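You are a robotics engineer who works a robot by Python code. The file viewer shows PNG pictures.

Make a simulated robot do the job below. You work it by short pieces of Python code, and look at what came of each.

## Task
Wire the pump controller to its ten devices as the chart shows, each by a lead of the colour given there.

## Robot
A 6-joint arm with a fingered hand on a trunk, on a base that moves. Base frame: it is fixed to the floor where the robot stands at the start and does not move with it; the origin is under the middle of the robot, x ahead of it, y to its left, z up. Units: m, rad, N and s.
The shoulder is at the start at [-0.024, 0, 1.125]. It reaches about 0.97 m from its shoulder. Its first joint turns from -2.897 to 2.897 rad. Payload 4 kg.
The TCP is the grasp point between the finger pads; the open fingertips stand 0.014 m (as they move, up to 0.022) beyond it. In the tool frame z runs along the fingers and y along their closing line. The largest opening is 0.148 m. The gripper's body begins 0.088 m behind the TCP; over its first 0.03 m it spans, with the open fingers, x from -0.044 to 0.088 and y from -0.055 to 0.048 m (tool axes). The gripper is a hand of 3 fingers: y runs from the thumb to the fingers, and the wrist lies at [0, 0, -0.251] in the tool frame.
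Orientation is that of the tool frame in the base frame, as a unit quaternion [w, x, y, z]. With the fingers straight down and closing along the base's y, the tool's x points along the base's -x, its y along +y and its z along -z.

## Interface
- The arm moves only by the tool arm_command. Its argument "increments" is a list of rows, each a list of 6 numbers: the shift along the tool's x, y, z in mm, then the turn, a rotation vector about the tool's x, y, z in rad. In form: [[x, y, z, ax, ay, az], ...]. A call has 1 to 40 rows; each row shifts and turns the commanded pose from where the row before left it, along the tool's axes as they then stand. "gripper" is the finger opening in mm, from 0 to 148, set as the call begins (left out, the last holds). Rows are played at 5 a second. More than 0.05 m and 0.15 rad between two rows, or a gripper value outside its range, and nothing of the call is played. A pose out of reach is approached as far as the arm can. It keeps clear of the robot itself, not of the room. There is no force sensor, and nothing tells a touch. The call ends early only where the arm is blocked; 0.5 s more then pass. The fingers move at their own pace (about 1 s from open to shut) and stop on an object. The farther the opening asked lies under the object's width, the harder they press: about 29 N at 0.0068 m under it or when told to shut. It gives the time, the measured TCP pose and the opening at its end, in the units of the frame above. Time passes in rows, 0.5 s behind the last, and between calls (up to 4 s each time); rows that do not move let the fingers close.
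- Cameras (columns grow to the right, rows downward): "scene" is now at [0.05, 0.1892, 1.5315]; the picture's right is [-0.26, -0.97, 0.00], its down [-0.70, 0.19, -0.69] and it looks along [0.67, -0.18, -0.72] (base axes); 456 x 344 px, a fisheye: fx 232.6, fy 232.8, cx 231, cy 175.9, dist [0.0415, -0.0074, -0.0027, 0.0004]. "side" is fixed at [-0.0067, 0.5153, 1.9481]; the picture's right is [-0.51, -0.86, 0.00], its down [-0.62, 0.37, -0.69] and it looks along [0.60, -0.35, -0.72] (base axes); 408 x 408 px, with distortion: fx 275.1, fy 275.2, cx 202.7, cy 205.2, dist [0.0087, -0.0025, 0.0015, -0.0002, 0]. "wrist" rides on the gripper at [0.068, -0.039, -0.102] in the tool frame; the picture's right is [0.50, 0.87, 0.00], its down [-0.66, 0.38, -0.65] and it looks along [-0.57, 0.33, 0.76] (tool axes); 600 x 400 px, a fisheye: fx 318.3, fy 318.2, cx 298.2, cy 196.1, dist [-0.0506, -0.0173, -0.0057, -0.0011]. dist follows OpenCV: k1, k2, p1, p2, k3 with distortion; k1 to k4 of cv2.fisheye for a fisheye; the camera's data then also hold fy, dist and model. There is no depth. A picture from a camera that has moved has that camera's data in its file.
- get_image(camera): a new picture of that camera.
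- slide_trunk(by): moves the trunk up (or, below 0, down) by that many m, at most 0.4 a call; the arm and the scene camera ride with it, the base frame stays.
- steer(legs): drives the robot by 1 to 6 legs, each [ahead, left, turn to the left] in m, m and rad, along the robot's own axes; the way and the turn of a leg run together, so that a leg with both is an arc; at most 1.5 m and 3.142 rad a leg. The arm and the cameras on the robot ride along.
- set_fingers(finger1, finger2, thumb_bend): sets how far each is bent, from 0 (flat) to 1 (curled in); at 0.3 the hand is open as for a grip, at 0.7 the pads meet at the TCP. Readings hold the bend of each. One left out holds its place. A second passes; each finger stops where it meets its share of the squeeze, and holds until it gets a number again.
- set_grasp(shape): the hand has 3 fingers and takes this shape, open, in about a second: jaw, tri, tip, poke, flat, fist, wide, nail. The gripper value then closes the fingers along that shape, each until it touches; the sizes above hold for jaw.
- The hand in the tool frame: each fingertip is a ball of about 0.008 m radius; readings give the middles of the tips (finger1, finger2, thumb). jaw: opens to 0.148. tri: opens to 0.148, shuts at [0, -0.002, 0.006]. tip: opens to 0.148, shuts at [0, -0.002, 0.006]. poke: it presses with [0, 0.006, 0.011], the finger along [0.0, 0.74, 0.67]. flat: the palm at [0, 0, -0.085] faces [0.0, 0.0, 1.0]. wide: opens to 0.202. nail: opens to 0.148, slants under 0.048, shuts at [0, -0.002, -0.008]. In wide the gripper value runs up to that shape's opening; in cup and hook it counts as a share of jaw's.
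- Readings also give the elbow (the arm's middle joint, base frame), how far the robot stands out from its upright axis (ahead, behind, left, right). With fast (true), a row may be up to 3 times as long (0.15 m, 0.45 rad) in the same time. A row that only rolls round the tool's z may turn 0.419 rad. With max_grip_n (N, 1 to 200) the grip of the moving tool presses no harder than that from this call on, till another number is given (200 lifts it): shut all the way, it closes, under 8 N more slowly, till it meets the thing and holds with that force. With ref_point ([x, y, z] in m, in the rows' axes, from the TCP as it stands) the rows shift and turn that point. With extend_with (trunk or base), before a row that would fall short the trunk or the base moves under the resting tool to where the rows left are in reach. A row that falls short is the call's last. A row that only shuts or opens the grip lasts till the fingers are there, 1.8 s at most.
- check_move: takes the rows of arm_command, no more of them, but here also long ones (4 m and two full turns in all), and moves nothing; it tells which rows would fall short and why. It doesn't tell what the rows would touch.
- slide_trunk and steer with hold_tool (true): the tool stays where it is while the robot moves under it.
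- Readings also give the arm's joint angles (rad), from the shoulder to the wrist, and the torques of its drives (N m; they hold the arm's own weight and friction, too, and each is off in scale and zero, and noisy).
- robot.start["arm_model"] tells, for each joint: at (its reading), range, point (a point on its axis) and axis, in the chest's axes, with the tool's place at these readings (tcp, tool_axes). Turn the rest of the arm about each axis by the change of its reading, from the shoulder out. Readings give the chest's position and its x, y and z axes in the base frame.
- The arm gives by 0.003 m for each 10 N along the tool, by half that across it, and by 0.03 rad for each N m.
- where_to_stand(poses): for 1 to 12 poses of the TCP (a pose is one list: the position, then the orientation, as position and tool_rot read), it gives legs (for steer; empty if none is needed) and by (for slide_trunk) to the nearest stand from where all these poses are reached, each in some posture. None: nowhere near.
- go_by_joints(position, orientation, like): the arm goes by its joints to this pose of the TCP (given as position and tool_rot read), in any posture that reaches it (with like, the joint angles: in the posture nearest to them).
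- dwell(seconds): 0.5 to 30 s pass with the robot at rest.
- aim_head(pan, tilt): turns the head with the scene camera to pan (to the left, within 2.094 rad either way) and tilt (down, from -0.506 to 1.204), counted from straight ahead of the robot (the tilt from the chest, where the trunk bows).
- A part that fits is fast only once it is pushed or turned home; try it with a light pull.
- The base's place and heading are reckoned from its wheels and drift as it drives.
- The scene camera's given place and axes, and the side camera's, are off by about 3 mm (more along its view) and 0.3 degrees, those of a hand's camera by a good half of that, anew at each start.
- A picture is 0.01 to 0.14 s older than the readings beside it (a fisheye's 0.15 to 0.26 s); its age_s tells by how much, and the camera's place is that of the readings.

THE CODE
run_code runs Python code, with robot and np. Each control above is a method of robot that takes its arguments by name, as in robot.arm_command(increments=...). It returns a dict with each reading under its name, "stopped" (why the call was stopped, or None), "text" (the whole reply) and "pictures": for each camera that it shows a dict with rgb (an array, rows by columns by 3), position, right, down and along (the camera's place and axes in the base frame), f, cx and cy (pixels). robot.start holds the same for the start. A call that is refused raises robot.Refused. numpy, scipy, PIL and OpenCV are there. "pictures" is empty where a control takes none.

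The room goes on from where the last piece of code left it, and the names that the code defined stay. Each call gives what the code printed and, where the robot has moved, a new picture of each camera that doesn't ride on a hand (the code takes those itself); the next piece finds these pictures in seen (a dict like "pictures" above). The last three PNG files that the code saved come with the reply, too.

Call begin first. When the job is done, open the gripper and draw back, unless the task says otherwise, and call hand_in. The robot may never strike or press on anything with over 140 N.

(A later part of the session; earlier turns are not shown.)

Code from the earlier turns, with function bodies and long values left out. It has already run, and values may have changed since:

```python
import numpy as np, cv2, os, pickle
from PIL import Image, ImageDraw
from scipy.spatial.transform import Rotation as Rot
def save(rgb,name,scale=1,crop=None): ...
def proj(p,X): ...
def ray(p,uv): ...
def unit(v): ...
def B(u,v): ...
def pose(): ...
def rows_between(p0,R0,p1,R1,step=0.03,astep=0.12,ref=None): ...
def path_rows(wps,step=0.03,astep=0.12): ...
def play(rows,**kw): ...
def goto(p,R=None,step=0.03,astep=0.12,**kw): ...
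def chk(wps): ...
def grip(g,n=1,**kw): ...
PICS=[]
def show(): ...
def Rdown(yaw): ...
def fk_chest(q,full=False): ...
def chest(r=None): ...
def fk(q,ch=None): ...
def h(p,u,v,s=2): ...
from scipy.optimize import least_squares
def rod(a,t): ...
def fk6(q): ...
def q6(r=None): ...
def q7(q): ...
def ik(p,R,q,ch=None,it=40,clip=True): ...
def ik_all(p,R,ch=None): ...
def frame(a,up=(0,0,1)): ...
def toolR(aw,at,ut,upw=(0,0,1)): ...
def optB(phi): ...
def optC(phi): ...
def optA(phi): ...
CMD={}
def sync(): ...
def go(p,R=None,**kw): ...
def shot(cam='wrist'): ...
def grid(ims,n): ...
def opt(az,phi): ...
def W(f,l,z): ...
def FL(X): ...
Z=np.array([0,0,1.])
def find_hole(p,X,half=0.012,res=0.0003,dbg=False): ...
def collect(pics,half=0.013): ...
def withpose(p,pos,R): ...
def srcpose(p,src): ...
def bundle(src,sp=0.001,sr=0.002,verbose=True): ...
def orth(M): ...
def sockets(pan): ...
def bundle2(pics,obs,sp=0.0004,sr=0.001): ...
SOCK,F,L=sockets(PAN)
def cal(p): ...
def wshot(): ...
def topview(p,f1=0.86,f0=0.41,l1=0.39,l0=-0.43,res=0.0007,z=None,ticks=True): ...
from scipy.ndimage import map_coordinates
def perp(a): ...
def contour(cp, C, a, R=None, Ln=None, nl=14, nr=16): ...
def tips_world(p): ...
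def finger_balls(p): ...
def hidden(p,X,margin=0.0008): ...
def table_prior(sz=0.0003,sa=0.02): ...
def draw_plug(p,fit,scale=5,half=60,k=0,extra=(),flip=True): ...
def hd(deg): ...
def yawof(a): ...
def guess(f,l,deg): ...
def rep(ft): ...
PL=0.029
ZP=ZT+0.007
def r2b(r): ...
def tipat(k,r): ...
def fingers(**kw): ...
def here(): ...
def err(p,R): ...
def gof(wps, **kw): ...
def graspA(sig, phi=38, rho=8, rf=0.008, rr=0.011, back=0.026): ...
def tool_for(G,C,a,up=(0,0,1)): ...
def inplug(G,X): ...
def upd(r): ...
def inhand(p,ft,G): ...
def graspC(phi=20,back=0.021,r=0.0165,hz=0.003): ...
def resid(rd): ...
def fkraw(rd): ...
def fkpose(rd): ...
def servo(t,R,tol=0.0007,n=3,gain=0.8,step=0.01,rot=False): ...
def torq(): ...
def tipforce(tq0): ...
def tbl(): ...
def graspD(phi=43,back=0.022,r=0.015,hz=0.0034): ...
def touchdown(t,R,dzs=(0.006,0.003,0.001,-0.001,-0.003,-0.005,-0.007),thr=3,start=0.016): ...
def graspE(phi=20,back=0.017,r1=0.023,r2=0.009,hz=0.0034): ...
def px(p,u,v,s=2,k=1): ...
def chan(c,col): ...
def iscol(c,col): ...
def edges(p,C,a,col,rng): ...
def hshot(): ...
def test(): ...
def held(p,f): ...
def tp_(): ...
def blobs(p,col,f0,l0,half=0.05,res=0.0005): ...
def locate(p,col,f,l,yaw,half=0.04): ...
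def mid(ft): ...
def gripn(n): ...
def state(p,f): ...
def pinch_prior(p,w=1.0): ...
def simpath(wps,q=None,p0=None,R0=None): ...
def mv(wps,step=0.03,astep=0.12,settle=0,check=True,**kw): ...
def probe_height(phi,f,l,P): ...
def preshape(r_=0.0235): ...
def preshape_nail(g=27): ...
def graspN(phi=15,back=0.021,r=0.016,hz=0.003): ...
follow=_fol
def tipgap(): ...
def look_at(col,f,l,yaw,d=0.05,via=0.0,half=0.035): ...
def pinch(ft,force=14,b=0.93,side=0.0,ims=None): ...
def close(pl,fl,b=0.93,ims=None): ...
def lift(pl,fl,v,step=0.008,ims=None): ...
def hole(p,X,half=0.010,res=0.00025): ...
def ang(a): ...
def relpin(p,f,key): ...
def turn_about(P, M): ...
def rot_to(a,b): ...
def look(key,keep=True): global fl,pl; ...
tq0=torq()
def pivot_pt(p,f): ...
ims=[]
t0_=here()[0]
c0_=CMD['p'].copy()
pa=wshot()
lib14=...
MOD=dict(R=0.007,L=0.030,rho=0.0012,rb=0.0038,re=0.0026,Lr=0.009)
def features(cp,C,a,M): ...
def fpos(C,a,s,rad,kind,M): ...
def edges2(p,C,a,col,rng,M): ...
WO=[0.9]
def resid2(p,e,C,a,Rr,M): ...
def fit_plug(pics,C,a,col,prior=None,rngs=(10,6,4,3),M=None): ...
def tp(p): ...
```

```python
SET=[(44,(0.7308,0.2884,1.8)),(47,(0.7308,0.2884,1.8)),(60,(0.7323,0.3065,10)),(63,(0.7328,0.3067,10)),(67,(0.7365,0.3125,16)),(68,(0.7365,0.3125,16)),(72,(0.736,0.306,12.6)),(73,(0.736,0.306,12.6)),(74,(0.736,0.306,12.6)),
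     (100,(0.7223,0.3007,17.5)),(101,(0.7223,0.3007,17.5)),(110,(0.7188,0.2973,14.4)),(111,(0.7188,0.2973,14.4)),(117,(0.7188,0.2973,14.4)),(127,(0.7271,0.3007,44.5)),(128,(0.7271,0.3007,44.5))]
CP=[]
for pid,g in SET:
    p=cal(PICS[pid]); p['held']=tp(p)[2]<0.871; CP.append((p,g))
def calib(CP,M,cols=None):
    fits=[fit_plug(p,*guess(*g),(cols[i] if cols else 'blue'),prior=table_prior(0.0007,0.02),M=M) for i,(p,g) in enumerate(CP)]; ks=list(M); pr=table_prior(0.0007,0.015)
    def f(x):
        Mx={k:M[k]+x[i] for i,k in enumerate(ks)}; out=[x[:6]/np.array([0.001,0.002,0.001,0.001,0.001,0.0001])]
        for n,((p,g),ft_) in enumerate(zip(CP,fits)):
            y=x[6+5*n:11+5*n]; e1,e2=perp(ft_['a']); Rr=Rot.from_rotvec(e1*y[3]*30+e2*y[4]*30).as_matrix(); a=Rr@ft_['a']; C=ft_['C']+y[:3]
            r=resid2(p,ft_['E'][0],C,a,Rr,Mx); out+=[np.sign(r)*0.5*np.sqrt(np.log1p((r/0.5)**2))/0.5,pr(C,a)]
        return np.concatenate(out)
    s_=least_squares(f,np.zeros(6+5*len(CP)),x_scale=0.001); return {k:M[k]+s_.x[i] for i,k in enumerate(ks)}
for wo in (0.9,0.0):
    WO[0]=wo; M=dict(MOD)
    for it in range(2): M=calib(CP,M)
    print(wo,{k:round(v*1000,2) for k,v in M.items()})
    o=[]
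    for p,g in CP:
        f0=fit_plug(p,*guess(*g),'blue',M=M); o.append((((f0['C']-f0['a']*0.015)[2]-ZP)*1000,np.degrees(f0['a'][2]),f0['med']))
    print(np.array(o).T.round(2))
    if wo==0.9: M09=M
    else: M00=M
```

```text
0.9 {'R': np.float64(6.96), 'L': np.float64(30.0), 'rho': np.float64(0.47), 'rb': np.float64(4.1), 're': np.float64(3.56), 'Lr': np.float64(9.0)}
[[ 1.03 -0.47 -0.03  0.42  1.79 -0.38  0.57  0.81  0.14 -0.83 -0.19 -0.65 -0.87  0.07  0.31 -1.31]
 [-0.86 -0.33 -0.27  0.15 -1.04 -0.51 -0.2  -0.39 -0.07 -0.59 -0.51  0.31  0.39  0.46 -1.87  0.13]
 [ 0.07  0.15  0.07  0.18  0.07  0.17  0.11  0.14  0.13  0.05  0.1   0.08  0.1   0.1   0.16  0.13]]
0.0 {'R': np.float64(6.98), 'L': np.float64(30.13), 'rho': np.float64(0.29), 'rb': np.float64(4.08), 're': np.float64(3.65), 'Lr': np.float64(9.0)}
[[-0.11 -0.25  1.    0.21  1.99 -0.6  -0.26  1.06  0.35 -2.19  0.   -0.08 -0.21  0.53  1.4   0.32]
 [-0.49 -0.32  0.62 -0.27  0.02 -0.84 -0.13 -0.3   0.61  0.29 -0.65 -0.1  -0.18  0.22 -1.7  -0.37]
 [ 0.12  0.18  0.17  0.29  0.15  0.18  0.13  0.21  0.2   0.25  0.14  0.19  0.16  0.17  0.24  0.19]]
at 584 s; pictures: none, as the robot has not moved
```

```python
WO[0]=0.9; MOD.update({k:float(v) for k,v in M09.items()}); PL=0.030
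Gs=graspN(phi=24,back=0.022,hz=0.0037); G=Gs
ims=[]; prev=None
for p in PICS[129:]:
    if p['cam']!='wrist' or p['rd']['time_s']>571.5: continue
    p=cal(p); p['held']=True; t_,R_=p['tool']
    if prev is None: Ct,at=G['C']-G['a']*0.002,G['a']
    f_=fit_plug(p,t_+R_@Ct,R_@at,'blue'); Ct,at=R_.T@(f_['C']-t_),R_.T@f_['a']; prev=1
    print(p['id'],end=''); state(p,f_)
    if p['id']>132: relpin(p,f_,'c1')
    if p['id'] in (131,133,138,146,150,151): ims.append(draw_plug(p,f_,4,55,extra=[(SOCK['c1'],0.003)]))
save(grid(ims,3),'a.png')
```

```text
129   C [-1.1 -0.8 -1.4] yaw -1.6 pitch 0.7 | back 24.8 offset 7.1 | tips [[-26.2, 14.5, 5.5], [-25.7, -14.0, 5.4]] n [8, 6, 6, 5, 9] 0.11
130   C [-0.8 -2.2 -2.1] yaw -4.4 pitch -0.7 | back 24.8 offset 7.2 | tips [[-25.1, 14.0, 5.4], [-25.7, -14.0, 5.4]] n [12, 6, 4, 8, 9] 0.14
131   C [ 0.2 -2.3 -5.5] yaw -6.0 pitch 2.0 | back 23.5 offset 5.5 | tips [[-23.2, 13.1, -0.3], [-23.5, -13.2, -1.5]] n [12, 6, 5, 5, 9] 0.10
132   C [ 0.2 -2.2 -4.2] yaw -6.8 pitch 10.2 | back 23.3 offset 7.8 | tips [[-23.2, 13.1, -0.3], [-24.9, -12.3, -0.6]] n [11, 7, 8, 14, 9] 0.18
133   C [ 0.1 -2.3 -3.4] yaw -6.9 pitch 13.3 | back 23.0 offset 8.2 | tips [[-23.2, 13.1, -0.3], [-24.9, -12.3, -0.6]] n [8, 8, 8, 14, 9] 0.18
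   pin-hole [-3.68  0.39  1.01] yaw -1.3 pitch 3.6 hole shift [-0.    0.05  0.14]
134   C [ 0.1 -2.4 -3.3] yaw -6.9 pitch 13.5 | back 22.9 offset 8.2 | tips [[-23.2, 13.1, -0.3], [-24.9, -12.3, -0.6]] n [8, 8, 8, 14, 9] 0.13
   pin-hole [-3.21 -0.55  0.29] yaw -1.4 pitch 3.6 hole shift [ 0.   -0.9  -1.25]
135   C [-0.4 -2.5 -1.9] yaw -7.5 pitch 18.3 | back 22.1 offset 8.4 | tips [[-23.2, 13.1, -0.3], [-24.9, -12.3, -0.6]] n [9, 10, 8, 14, 9] 0.17
   pin-hole [-1.52 -1.72  1.68] yaw -2.1 pitch 8.6 hole shift [-0.    0.31  0.73]
136   C [-0.7 -2.3 -1. ] yaw -7.3 pitch 22.3 | back 21.5 offset 8.6 | tips [[-23.2, 13.1, -0.3], [-24.9, -12.3, -0.6]] n [8, 7, 8, 14, 9] 0.18
   pin-hole [-0.46 -1.26  2.81] yaw -2.0 pitch 12.5 hole shift [0.   0.46 1.3 ]
137   C [-1.  -2.3 -0.7] yaw -7.6 pitch 22.6 | back 21.3 offset 8.4 | tips [[-23.2, 13.1, -0.3], [-24.9, -12.3, -0.6]] n [9, 10, 8, 14, 9] 0.19
   pin-hole [ 0.14 -0.45  2.77] yaw -2.4 pitch 12.7 hole shift None
138   C [-1.  -2.3 -0.8] yaw -7.6 pitch 22.4 | back 21.7 offset 8.3 | tips [[-23.2, 13.1, -0.3], [-25.3, -12.2, -1.2]] n [7, 7, 8, 14, 9] 0.16
   pin-hole [1.86 0.21 2.12] yaw -2.3 pitch 12.5 hole shift None
139   C [-2.8 -2.5 -1. ] yaw -9.4 pitch 23.6 | back 20.8 offset 9.1 | tips [[-24.7, 13.1, -0.7], [-26.8, -12.1, 0.2]] n [10, 8, 8, 14, 9] 0.14
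   pin-hole [ 1.7  -1.69  2.56] yaw -4.2 pitch 13.8 hole shift None
140   C [-2.8 -3.4 -1.1] yaw -11.9 pitch 24.7 | back 20.6 offset 8.6 | tips [[-23.5, 12.8, -0.7], [-26.9, -12.1, -1.5]] n [9, 6, 8, 14, 9] 0.18
   pin-hole [-4.22 -1.94  3.42] yaw -6.8 pitch 15.2 hole shift [ 0.    0.16 -0.07]
141   C [-2.8 -3.3 -1.2] yaw -11.7 pitch 24.6 | back 20.6 offset 8.6 | tips [[-23.5, 12.8, -0.7], [-26.9, -12.1, -1.5]] n [10, 7, 8, 14, 9] 0.18
   pin-hole [-4.87 -0.73 -0.86] yaw -6.6 pitch 14.8 hole shift [-0.    0.53 -0.46]
142   C [-2.8 -3.4 -1.1] yaw -11.9 pitch 24.7 | back 20.6 offset 8.6 | tips [[-23.5, 12.8, -0.7], [-26.9, -12.1, -1.5]] n [10, 6, 8, 14, 9] 0.16
   pin-hole [-3.56 -0.85 -1.75] yaw -6.9 pitch 15.0 hole shift [-0.   -0.54 -0.52]
143   C [-2.8 -3.3 -1.2] yaw -11.7 pitch 24.7 | back 20.6 offset 8.6 | tips [[-23.5, 12.8, -0.7], [-26.9, -12.1, -1.5]] n [11, 8, 8, 14, 9] 0.17
   pin-hole [-1.8  -1.02 -2.37] yaw -6.8 pitch 14.8 hole shift [-0.    0.22 -0.42]
144   C [-2.9 -3.4 -0.9] yaw -12.0 pitch 25.0 | back 20.5 offset 8.5 | tips [[-23.5, 12.8, -0.7], [-26.9, -12.1, -1.5]] n [9, 6, 8, 14, 9] 0.16
   pin-hole [ 0.04 -1.15 -1.93] yaw -7.1 pitch 15.2 hole shift [ 0.   -0.79  0.49]
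145   C [-3.6 -3.   0.3] yaw -10.6 pitch 29.9 | back 19.1 offset 8.8 | tips [[-23.5, 12.8, -0.7], [-26.4, -11.7, -0.1]] n [10, 8, 8, 14, 9] 0.18
   pin-hole [ 1.52 -0.3   1.73] yaw -5.9 pitch 20.2 hole shift None
146   C [-2.8 -2.  -2.5] yaw -8.8 pitch 20.2 | back 19.5 offset 8.3 | tips [[-23.5, 12.8, -0.7], [-24.5, -12.0, -1.2]] n [13, 9, 8, 14, 9] 0.14
   pin-hole [ 1.31 -0.24  0.14] yaw -3.5 pitch 13.1 hole shift None
147   C [-2.4 -1.5 -4.2] yaw -7.4 pitch 15.1 | back 20.3 offset 9.6 | tips [[-23.5, 13.8, -0.1], [-25.6, -12.8, 0.6]] n [13, 7, 8, 14, 9] 0.18
   pin-hole [1.31 0.11 0.44] yaw -1.8 pitch 10.4 hole shift None
148   C [-1.8 -1.4 -6.7] yaw -6.8 pitch 7.7 | back 21.8 offset 9.4 | tips [[-23.5, 13.8, -0.1], [-25.6, -11.4, -0.4]] n [14, 6, 8, 13, 9] 0.12
   pin-hole [ 1.33 -0.44  0.98] yaw -1.0 pitch 5.3 hole shift None
149   C [-2.5 -0.9 -8.1] yaw -6.8 pitch 1.6 | back 22.1 offset 8.1 | tips [[-23.9, 13.2, -0.7], [-25.6, -11.4, -0.4]] n [13, 6, 8, 13, 9] 0.13
   pin-hole [ 0.64  0.89 -2.77] yaw -1.0 pitch 1.9 hole shift [-0.   -0.83  4.35]
150   C [-2.8 -0.5 -9.9] yaw -5.2 pitch -1.8 | back 22.7 offset 8.8 | tips [[-23.9, 13.2, -0.7], [-26.3, -11.2, -0.1]] n [15, 6, 7, 13, 9] 0.17
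   pin-hole [ 2.11 -0.5   0.38] yaw 0.5 pitch -1.5 hole shift None
at 584 s; pictures: a.png
```

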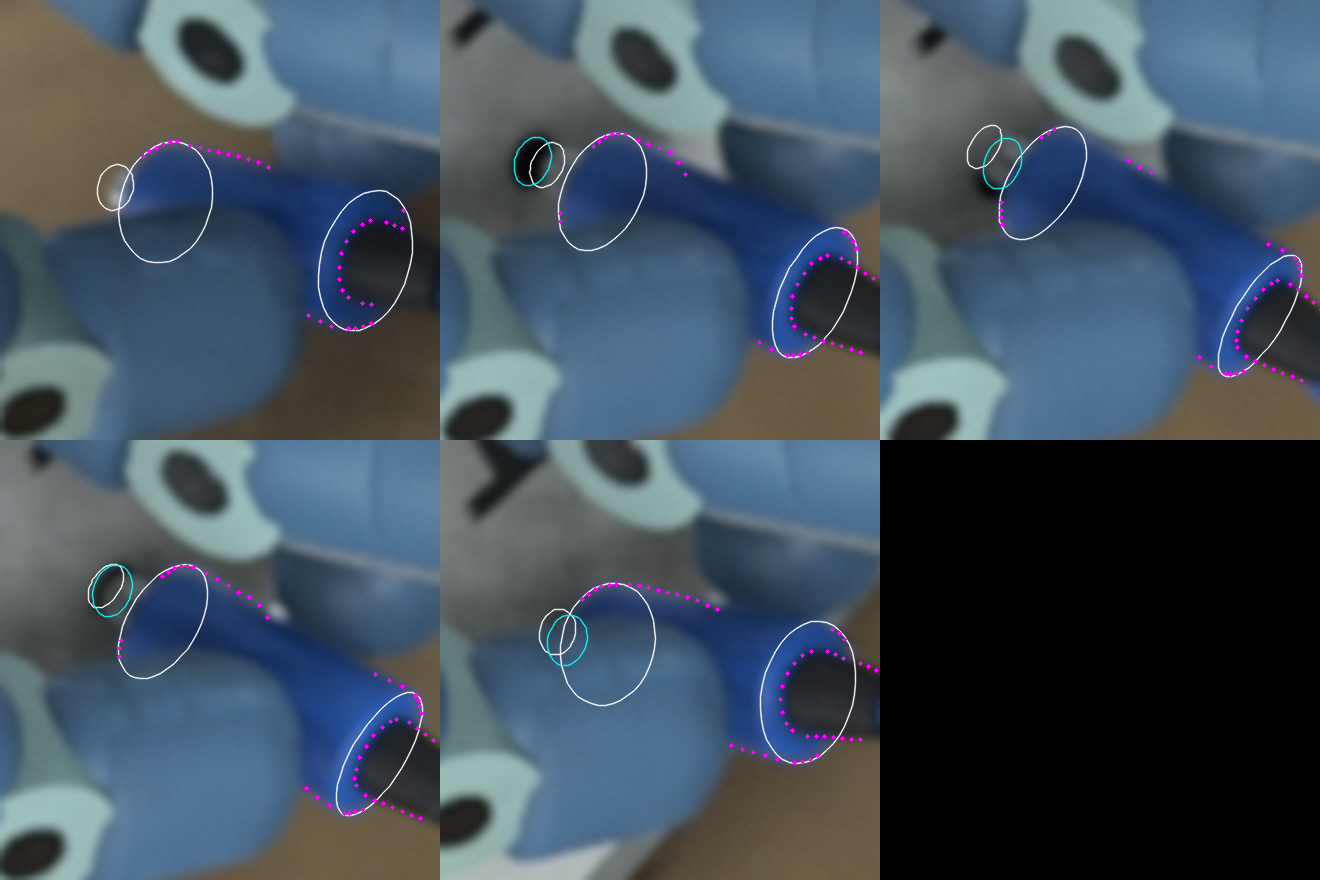

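```python
PINL=0.0085
def pinch_prior(p,w=1.0):
    T=tips_world(p)[:2]; mid_=T.mean(0); l=unit(T[0]-T[1])
    def pr(C,a):
        v=mid_-C; v=v-(v@a)*a; u=np.cross(a,l)
        return np.array([v@l/0.001,(v@u-0.003)/0.005,(a@l)/0.15])*w
    return pr
G=graspN(phi=15,back=0.021,hz=0.003)
ims=[]
pa,ft=look_at('blue',0.812,0.221,-7); ims.append(draw_plug(pa,ft,4))
print(ft['C']@F)
save(pa['rgb'][::-1,::-1],'b.png',2); save(grid(ims,1),'a.png')
```

```text
plug mid [0.8137 0.2212 0.855 ] yaw -10.3 pitch -0.4 n 61 [25, 12, 8, 7, 9] med 0.14 []
0.8284218930930447
at 586 s; pictures: scene, side, b.png, a.png
```

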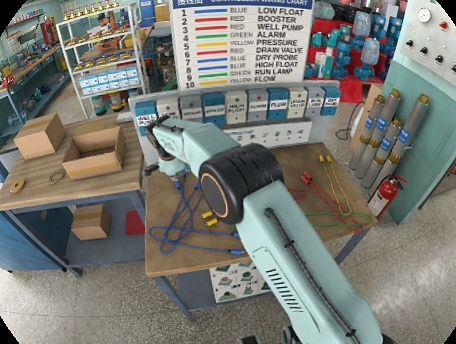

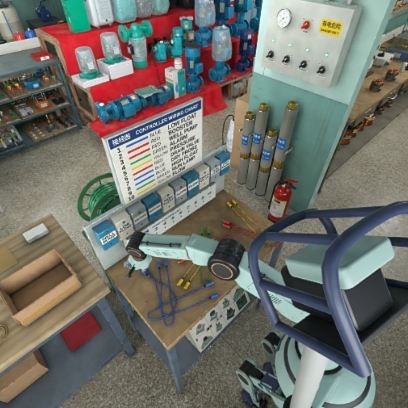

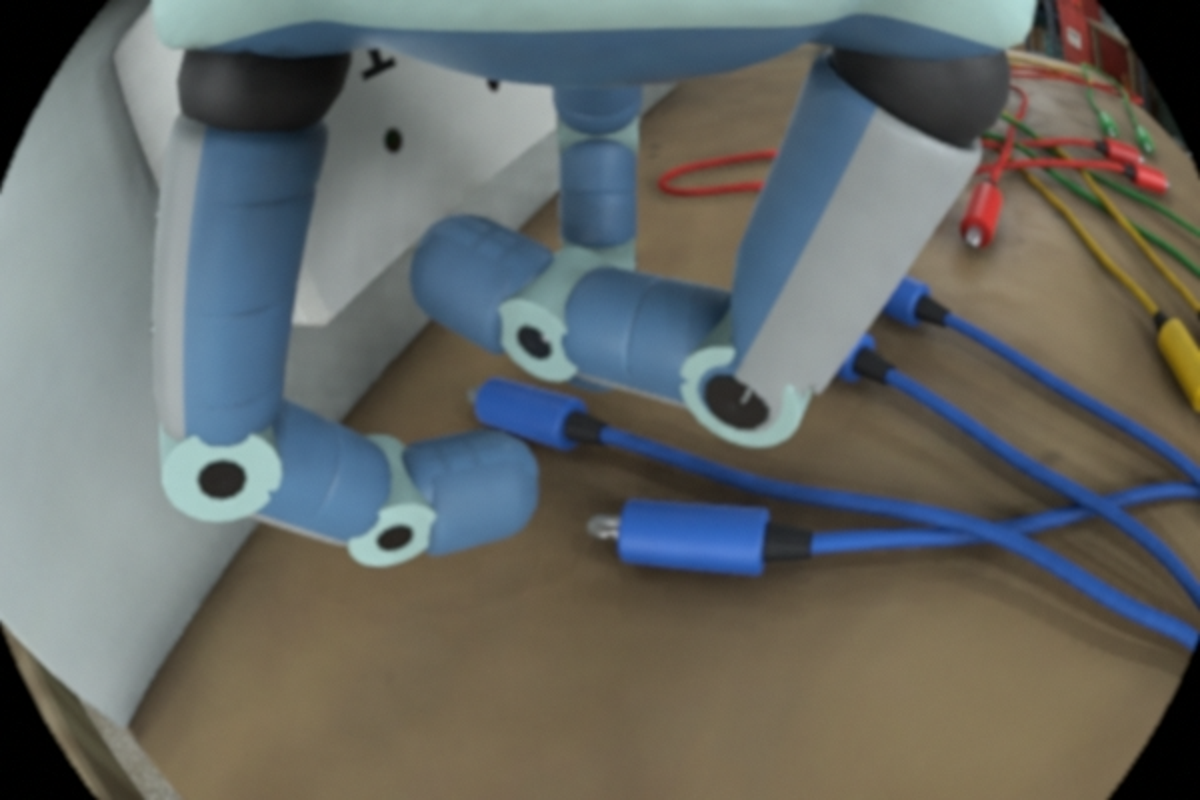

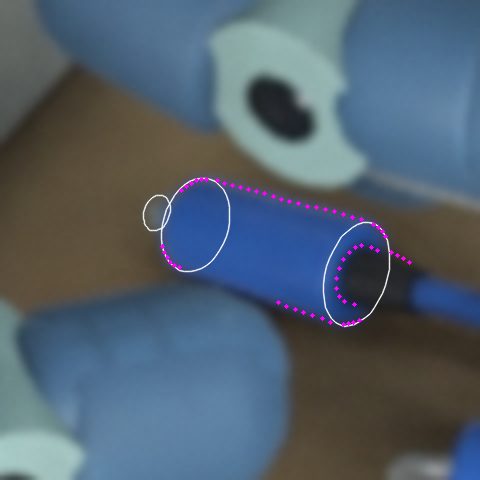

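```python
def pinch(ft,force=14,side=0.0,ims=None,ease=0.0012):
    col=ft['col']; a=hd(yawof(ft['a'])); C=ft['C'].copy(); C[2]=ZP; t,R=tool_for(G,C,a); t=t+np.cross(Z,a)*side
    gof([(t+Z*0.024,R,0.02),(t+Z*0.016,R,0.01)],max_grip_n=force); servo(t+Z*0.016,R,tol=0.001,n=2); go(CMD['p']-Z*0.003); tq0=torq(); base=CMD['p']-Z*0.013; o=[]
    for dz in (0.003,0.001,0.0,-0.001,-0.002,-0.003,-0.004):
        go(base+Z*dz,step=0.005); f=tipforce(tq0); e=err(t,R)[0]; o.append((dz,float(e[2]),round(float(f[2]),1)))
        if f[2]>1.6: break
    go(CMD['p']+Z*(ease+0.00025*(f[2]-1.6)),settle=1)
    print('  down',o,err(t,R)[0],tipforce(tq0).round(1))
    pb=hshot(); fb=fit_plug(pb,ft['C'],ft['a'],col,prior=table_prior(0.0007)); state(pb,fb)
    if ims is not None: ims.append(draw_plug(pb,fb,4))
    return pb,fb,f
ims=[]
pl,fl,f_=pinch(ft,ims=ims)
pl,fl=close(pl,fl,b=0.96,ims=ims)
if 0.021<tipgap()<0.031: pl,fl=lift(pl,fl,Z*0.012-F*0.02,ims=ims)
save(grid(ims,3),'a.png')
```

```text
down [(0.003, 3.6, -0.3), (0.001, 0.8, -0.3), (0.0, 0.7, -0.5), (-0.001, -0.9, 0.7), (-0.002, -1.2, 0.9), (-0.003, -0.8, 3.8)] [-0.8 -0.4 -0.6] [-0.  -0.1  1.2]
   C [ 1.  -0.1  0.7] yaw 1.0 pitch 1.1 | back 18.9 offset 4.1 | tips [[-18.5, 19.2, 5.0], [-17.4, -19.0, 3.9]] n [15, 10, 8, 6, 9] 0.18
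   C [-5.7  0.3  2.5] yaw 0.9 pitch -1.6 | back 18.9 offset 2.2 | tips [[-25.3, 11.5, 6.1], [-23.7, -14.2, 4.2]] n [3, 3, 4, 10, 7] 0.90
   C [-4.3  0.1  1.4] yaw 5.3 pitch -1.3 | back 20.4 offset 3.2 | tips [[-26.4, 12.8, 6.6], [-22.8, -14.6, 3.5]] n [5, 6, 4, 13, 8] 0.14
at 595 s; pictures: scene, side, a.png
```

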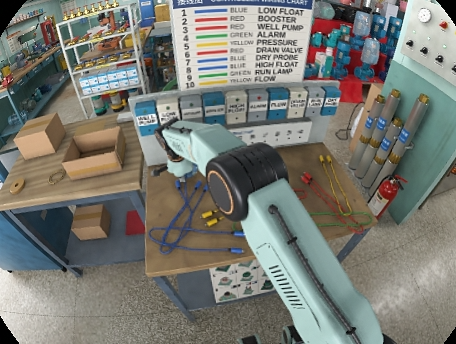

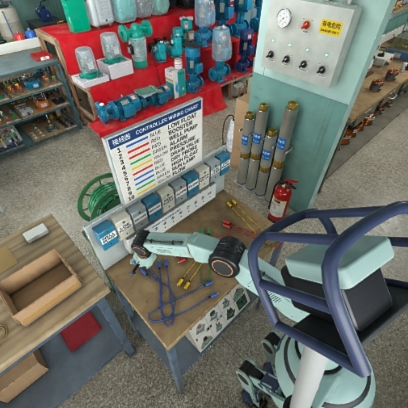

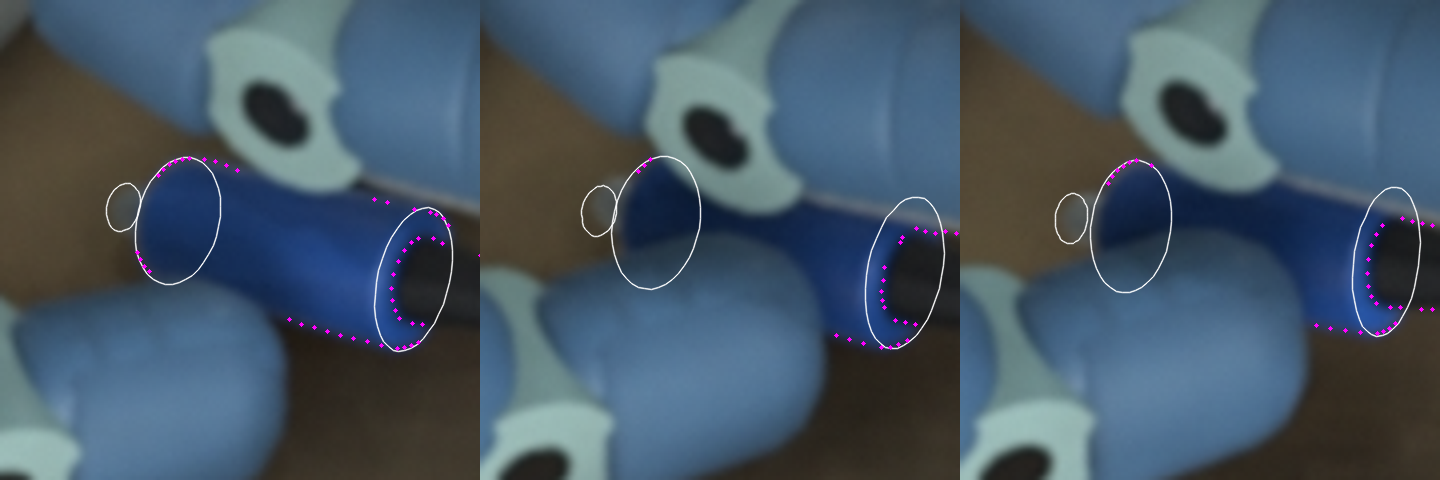

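```python
lib14=lib14.replace("((ss<D+0.001)|(col=='blue'))","(ss<D+0.001)"); _M=dict(MOD); open('lib14.py','w').write(lib14); exec(lib14); MOD.update(_M)
ims=[]
gripn(20); fingers(finger1=0.96,finger2=0.96); pl,fl=follow(pl,fl,'blue'); state(pl,fl); ims.append(draw_plug(pl,fl,4,55))
if tipgap()>0.021:
    H=held(pl,fl); t,R=tool_for(H,SOCK['c1']-F*(PINL+0.012),F)
    gof([(here()[0]+Z*0.03-F*0.02,None,0.015),(t-F*0.03,R,0.015),(t,R,0.01)],settle=3)
    d,Xh=look('c1')
save(grid(ims,2),'a.png',1.4)
```

```text
C [-2.9 -1.6 -2.9] yaw 1.3 pitch 2.6 | back 20.3 offset 4.6 | tips [[-24.7, 11.6, 2.2], [-22.2, -13.8, -0.6]] n [3, 13, 7, 9, 9] 0.15
   C [-3.  -2.4 -2.9] yaw -0.5 pitch 4.3 | back 20.7 offset 5.6 | tips [[-24.7, 11.6, 2.2], [-23.3, -14.6, 0.1]] n [4, 15, 7, 14, 9] 0.24
   pin-hole [-12.45  -4.42  -0.83] yaw -2.1 pitch 1.7 hole shift [-0.   -0.23 -0.66]
at 599 s; pictures: scene, side, a.png
```

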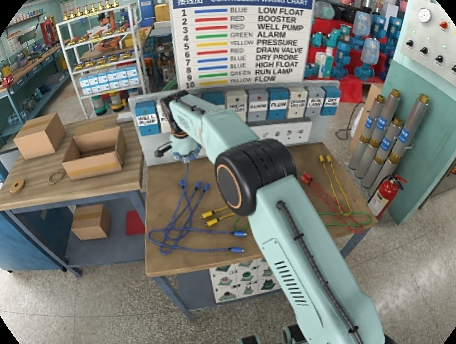

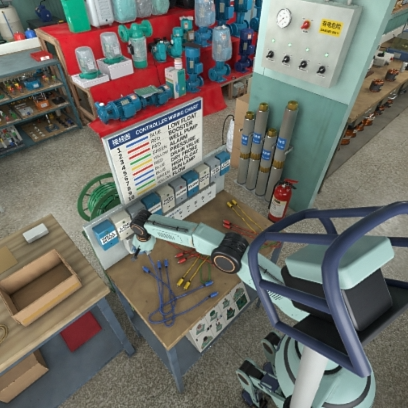

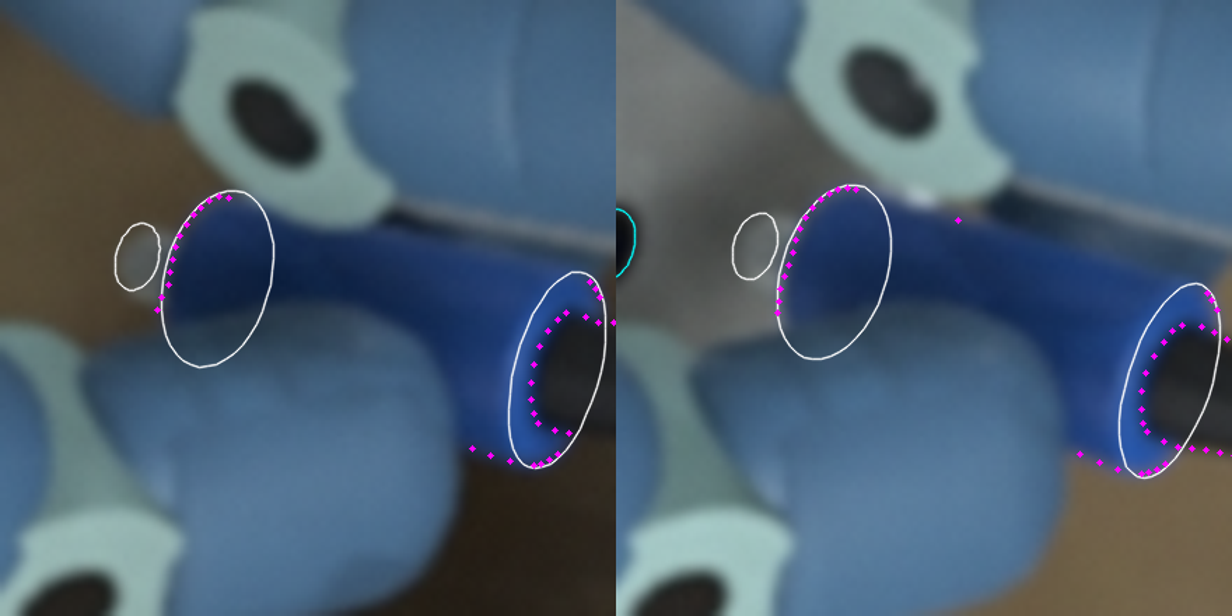

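```python
ims=[]
def draw_s(p,f,X): 
    c=dict(f); c['C']=f['C']; return draw_plug(p,f,4,55,extra=[(X,0.003)])
want=unit(F+Z*np.tan(np.radians(2)))
p_,R_=turn_about(fl['C']+fl['a']*PINL,rot_to(fl['a'],want))
go(p_+W(-0.007-d[0],-d[1],-d[2]),R_,step=0.005,astep=0.04,settle=2); d,Xh=look('c1')
go(CMD['p']+W(-0.0045-d[0],-d[1]*.8,-d[2]*.8),step=0.005,settle=2); d,Xh=look('c1')
go(CMD['p']+W(-0.0025-d[0],-d[1]*.8,-d[2]*.8),step=0.005,settle=2); d,Xh=look('c1'); tq0=torq()
save(grid(ims,3),'a.png')
```

```text
C [-3.  -2.4 -2.9] yaw -0.6 pitch 4.4 | back 20.7 offset 5.6 | tips [[-24.7, 11.6, 2.2], [-23.3, -14.6, 0.1]] n [3, 14, 7, 14, 9] 0.18
   pin-hole [-6.15  0.99  0.03] yaw -0.1 pitch 2.3 hole shift [-0.    0.03  0.21]
   C [-3.  -2.5 -2.9] yaw -0.8 pitch 4.3 | back 20.7 offset 5.6 | tips [[-24.7, 11.6, 2.2], [-23.3, -14.6, 0.1]] n [3, 14, 7, 14, 9] 0.21
   pin-hole [-4.32 -0.75 -0.48] yaw -0.4 pitch 2.2 hole shift [-0.   -0.65  0.55]
   C [-2.9 -2.6 -3. ] yaw -0.8 pitch 4.5 | back 20.8 offset 5.8 | tips [[-24.7, 11.6, 2.2], [-23.3, -14.6, 0.1]] n [3, 16, 7, 14, 9] 0.23
   pin-hole [-2.79 -0.01  0.51] yaw -0.5 pitch 2.3 hole shift [ 0.   -1.23 -0.71]
at 602 s; pictures: scene, side, a.png
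```

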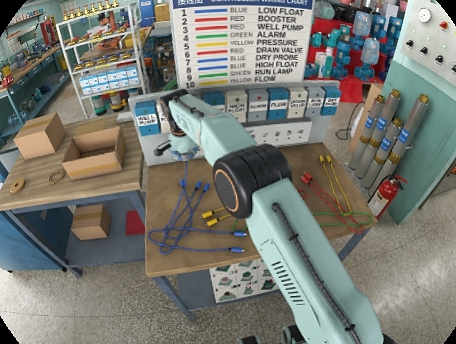

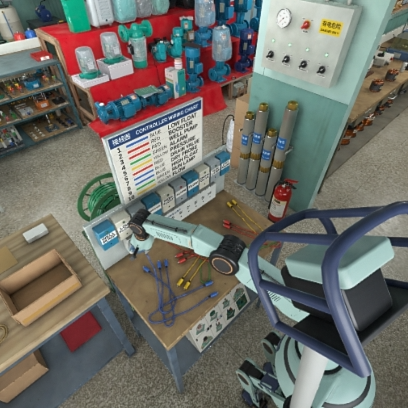

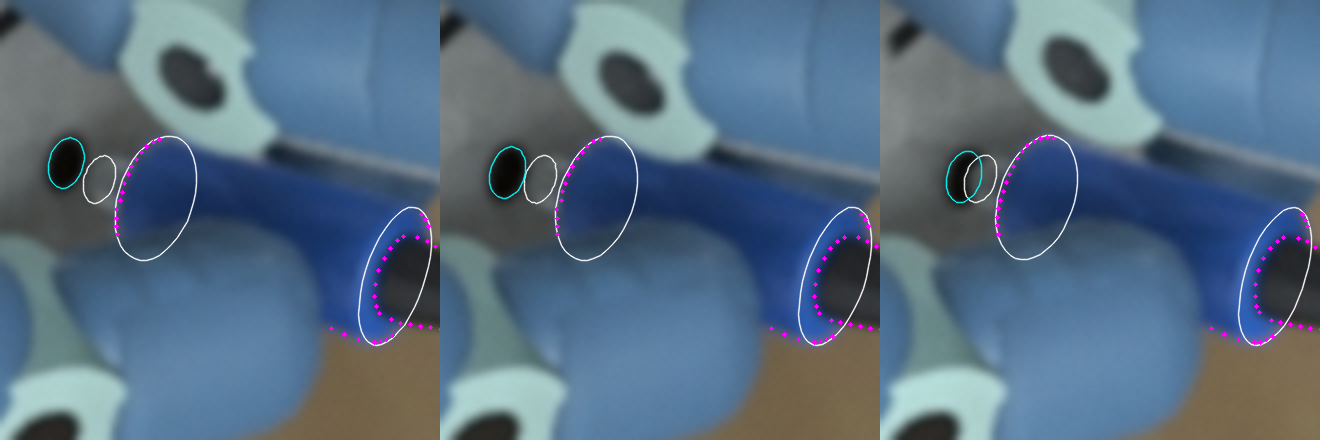

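```python
def zoom_pin(p,f,half=22,scale=10):
    c=proj(p,f['C']+f['a']*0.005); x0,y0=int(c[0]-half),int(c[1]-half)
    im=np.array(Image.fromarray(p['rgb']).crop((x0,y0,x0+2*half,y0+2*half)).resize((2*half*scale,)*2,Image.BICUBIC)).astype(float)
    return np.clip(255*(im/170)**0.9,0,255)[::-1,::-1].astype(np.uint8)
zs=[zoom_pin(pl,fl)]; ims=[]; t0_=here()[0]; c0_=CMD['p'].copy()
go(CMD['p']-Z*0.0003)
for i in range(7):
    go(CMD['p']+F*0.0012,step=0.005,settle=1); f_=tipforce(tq0); print(i,'cmd',(FL(CMD['p']-c0_)*1000).round(1),'moved',(FL(here()[0]-t0_)*1000).round(1),'force',f_.round(1))
    look('c1'); zs.append(zoom_pin(pl,fl))
    if f_[0]<-4.5 or tipgap()<0.02: break
save(grid(zs,4),'a.png')
```

```text
0 cmd [ 1.2 -0.  -0.3] moved [ 0.8  0.3 -0.7] force [-1.5 -0.4  0.6]
   C [-2.9 -2.5 -3. ] yaw -0.8 pitch 4.3 | back 20.7 offset 5.7 | tips [[-24.7, 11.6, 2.2], [-23.3, -14.6, 0.1]] n [3, 16, 7, 14, 9] 0.21
   pin-hole [-2.02 -0.1  -0.71] yaw -0.4 pitch 2.1 hole shift [-0.   -0.71 -0.23]
1 cmd [ 2.4 -0.  -0.3] moved [ 2.3  0.8 -0.3] force [-1.6 -0.   0.9]
   C [-3.1 -2.7 -2.8] yaw -1.5 pitch 4.6 | back 20.4 offset 5.7 | tips [[-24.7, 11.6, 2.2], [-23.1, -14.3, 0.4]] n [3, 14, 7, 14, 9] 0.22
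   pin-hole [-0.7  -0.12 -0.71] yaw -1.0 pitch 2.5 hole shift [ 0.   -0.44  0.54]
2 cmd [ 3.6 -0.  -0.3] moved [ 3.4 -0.2 -0.5] force [-1.1  0.1 -0.3]
   C [-3.1 -2.5 -2.9] yaw -0.4 pitch 5.3 | back 20.8 offset 5.8 | tips [[-25.6, 11.4, 1.7], [-23.1, -14.3, 0.4]] n [3, 13, 7, 14, 9] 0.21
   pin-hole [ 0.35 -0.95 -1.95] yaw -0.0 pitch 3.2 hole shift [-0.   -0.3   1.56]
3 cmd [ 4.8 -0.  -0.3] moved [ 4.8  1.5 -0.6] force [-3.6  0.   0. ]
   C [-3.7 -3.  -2.6] yaw -2.0 pitch 5.9 | back 20.8 offset 5.6 | tips [[-25.6, 11.4, 1.7], [-24.3, -14.3, 0.0]] n [3, 14, 8, 14, 9] 0.20
   pin-hole [ 1.15 -0.18 -0.08] yaw -1.5 pitch 3.9 hole shift None
4 cmd [ 6.  -0.  -0.3] moved [ 6.4  1.1 -1.2] force [-3.4 -0.   0.5]
   C [-5.  -3.1 -2.7] yaw -3.0 pitch 5.5 | back 19.6 offset 5.4 | tips [[-25.6, 11.4, 1.7], [-24.3, -14.3, 0.0]] n [3, 12, 8, 14, 9] 0.16
   pin-hole [ 1.47 -0.9  -0.81] yaw -2.6 pitch 3.3 hole shift None
5 cmd [ 7.2 -0.  -0.3] moved [ 7.   0.9 -0.8] force [-4.1 -0.4  0.2]
   C [-5.3 -2.8 -2.4] yaw -2.1 pitch 6.8 | back 19.6 offset 6.3 | tips [[-26.2, 11.2, 3.0], [-24.8, -13.8, 0.2]] n [3, 11, 8, 14, 9] 0.19
   pin-hole [ 1.83 -0.62  0.07] yaw -1.6 pitch 4.6 hole shift None
6 cmd [ 8.4 -0.  -0.3] moved [ 7.4  0.4 -1.2] force [-3.8  0.  -0.4]
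   C [-5.8 -2.6 -2.5] yaw -2.4 pitch 5.5 | back 19.2 offset 5.9 | tips [[-26.2, 11.2, 3.0], [-24.8, -13.8, 0.2]] n [3, 10, 8, 14, 9] 0.18
   pin-hole [ 1.68 -1.07 -0.61] yaw -2.0 pitch 3.4 hole shift None
at 608 s; pictures: scene, side, a.png
```

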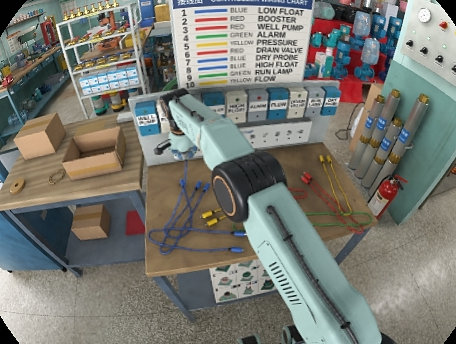

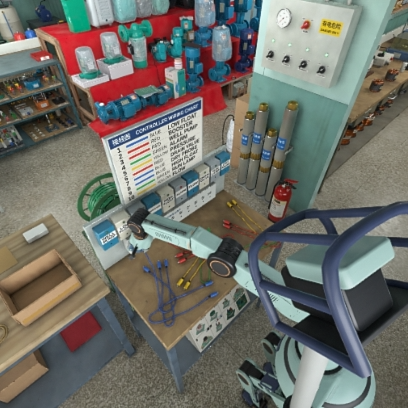

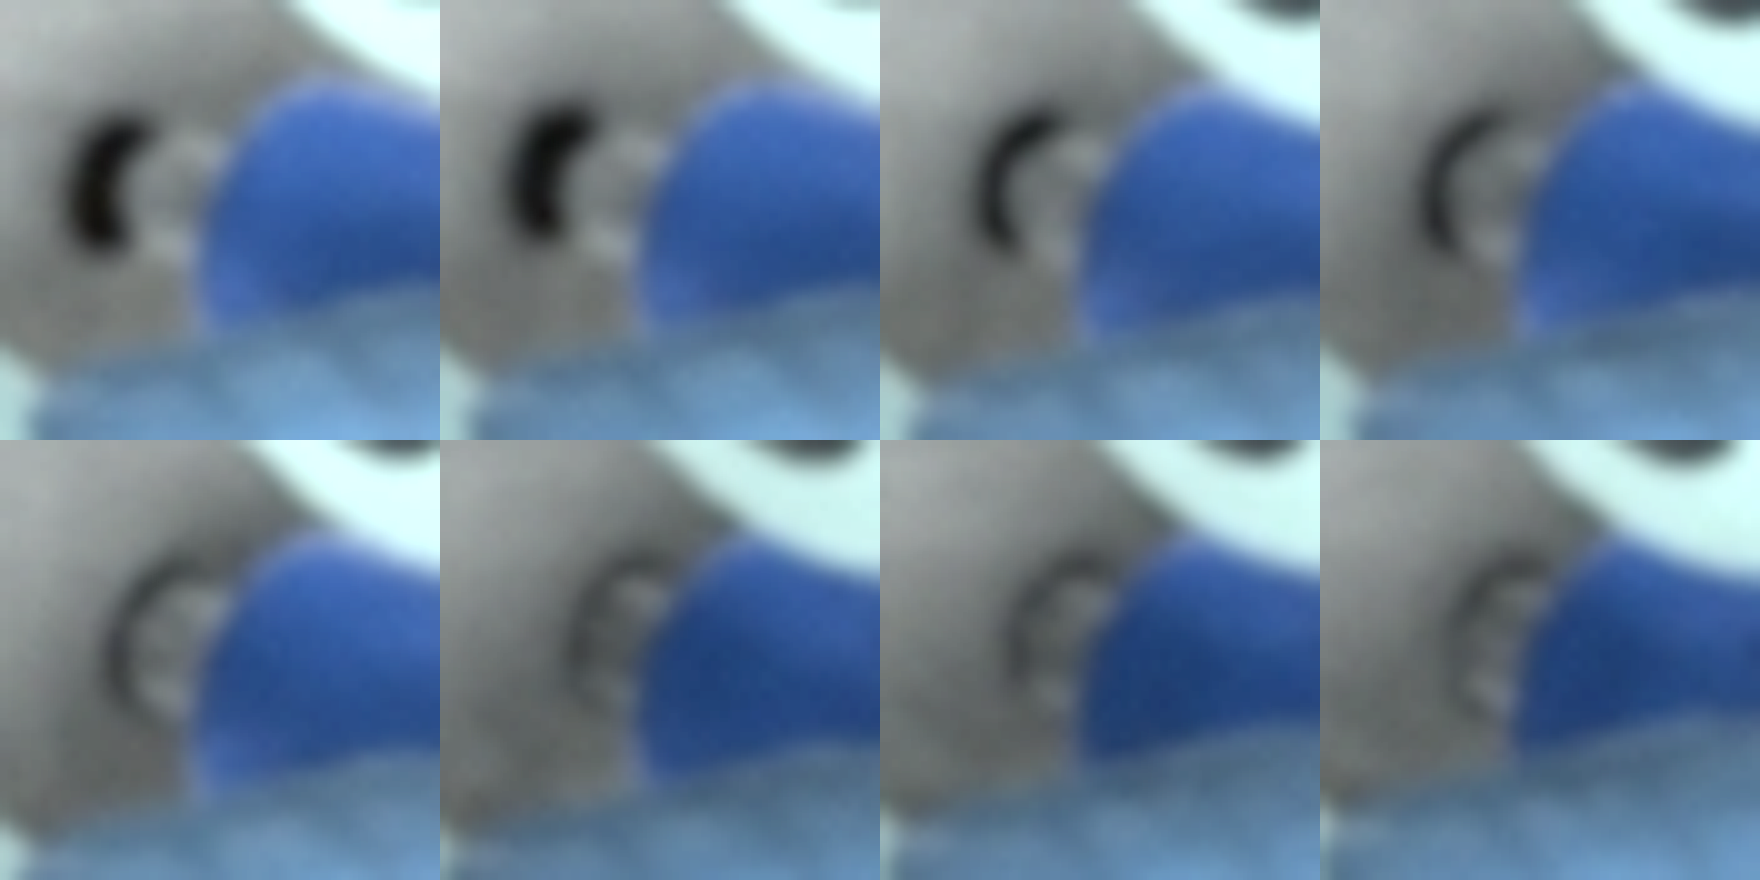

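```python
zs=[]; ims=[]
for k in range(3):
    Pv=pivot_pt(pl,fl)+Z*0.003; p_,R_=turn_about(Pv,Rot.from_rotvec(-L*np.radians(4)).as_matrix())
    go(p_,R_,astep=0.03,settle=1); print(k,'force',tipforce(tq0).round(1)); look('c1'); zs.append(zoom_pin(pl,fl))
    if tipgap()<0.02: break
save(grid(zs,3),'a.png'); save(grid(ims,3),'b.png')
```

```text
0 force [-2.8 -0.6  0.3]
   C [-6.4 -3.1 -3.3] yaw -3.5 pitch 3.1 | back 18.9 offset 5.9 | tips [[-26.2, 11.2, 3.0], [-24.8, -13.8, 0.2]] n [4, 9, 8, 14, 9] 0.20
   pin-hole [ 1.75 -0.51 -0.45] yaw -3.1 pitch 4.8 hole shift None
1 force [-4.9 -0.8  0.7]
   C [-6.7 -3.  -4.3] yaw -4.0 pitch -0.3 | back 18.9 offset 5.8 | tips [[-26.2, 11.2, 3.0], [-24.8, -13.8, 0.2]] n [5, 10, 8, 14, 9] 0.17
   pin-hole [ 2.82 -1.05 -2.88] yaw -3.2 pitch 5.3 hole shift [-0.    0.17  3.12]
2 force [-3.7 -0.8  1.7]
   C [-6.8 -2.8 -5.8] yaw -3.5 pitch -5.2 | back 19.3 offset 5.6 | tips [[-26.2, 11.2, 3.0], [-24.8, -13.8, 0.2]] n [5, 9, 7, 12, 9] 0.20
   pin-hole [ 1.88 -1.68 -2.28] yaw -2.6 pitch 4.2 hole shift [-0.    0.68  1.67]
at 611 s; pictures: scene, side, a.png, b.png
```

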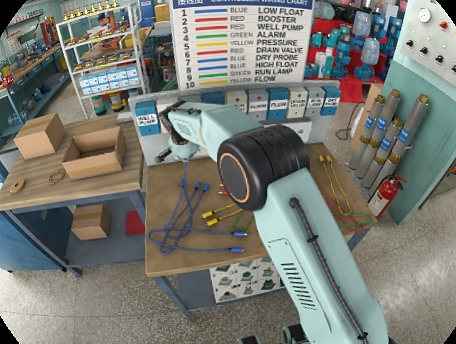

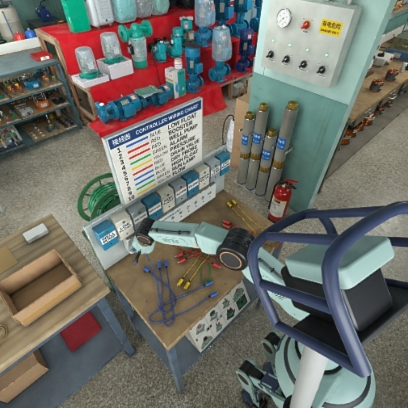

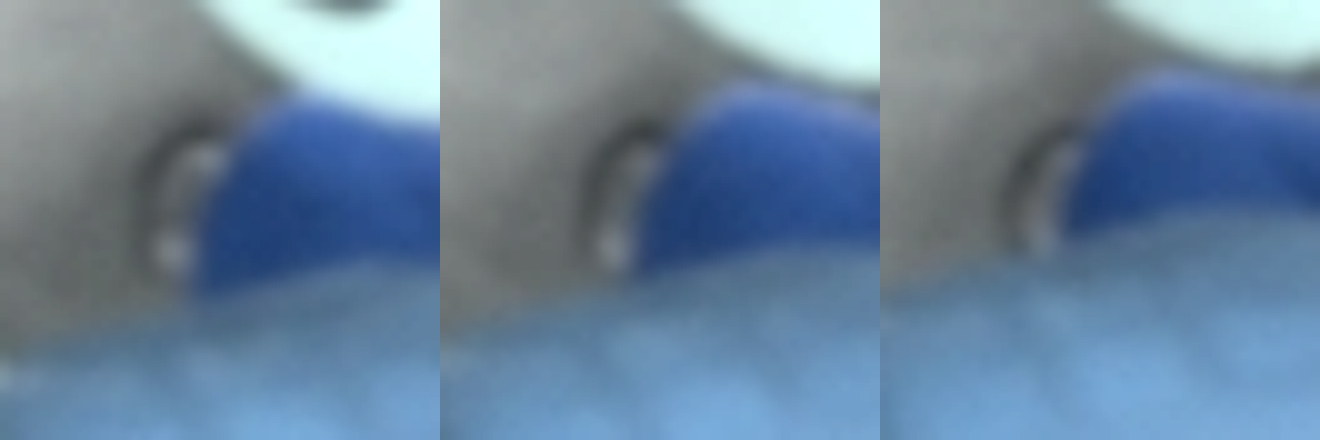

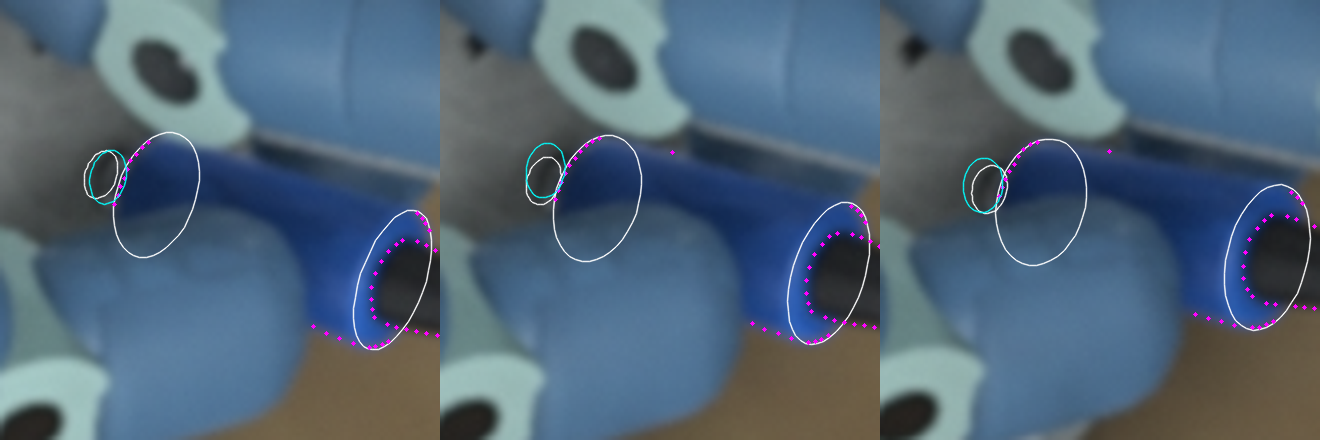

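```python
ims=[]
d,Xh=look('c1'); print(tipforce(tq0).round(1), tipgap(), tp_())
save(pl['rgb'][::-1,::-1],'w.png',2)
save(np.hstack([ims[-1],zoom_pin(pl,fl)]),'a.png')
p=shot('scene'); save(p['rgb'],'s.png',2.5)
```

```text
C [-6.8 -2.9 -5.8] yaw -3.6 pitch -5.2 | back 19.3 offset 5.6 | tips [[-26.2, 11.2, 3.0], [-24.8, -13.8, 0.2]] n [5, 9, 7, 14, 9] 0.19
   pin-hole [ 1.88 -1.81 -2.45] yaw -2.7 pitch 4.2 hole shift [-0.    0.74  1.83]
[-3.7 -0.8  1.7] 0.0251865043227519 ([(11.2, -9.3), (13.8, -6.3), (-28.5, -42.4)], [0.73, 0.71, 1.0])
at 611 s; pictures: w.png, a.png, s.png
```

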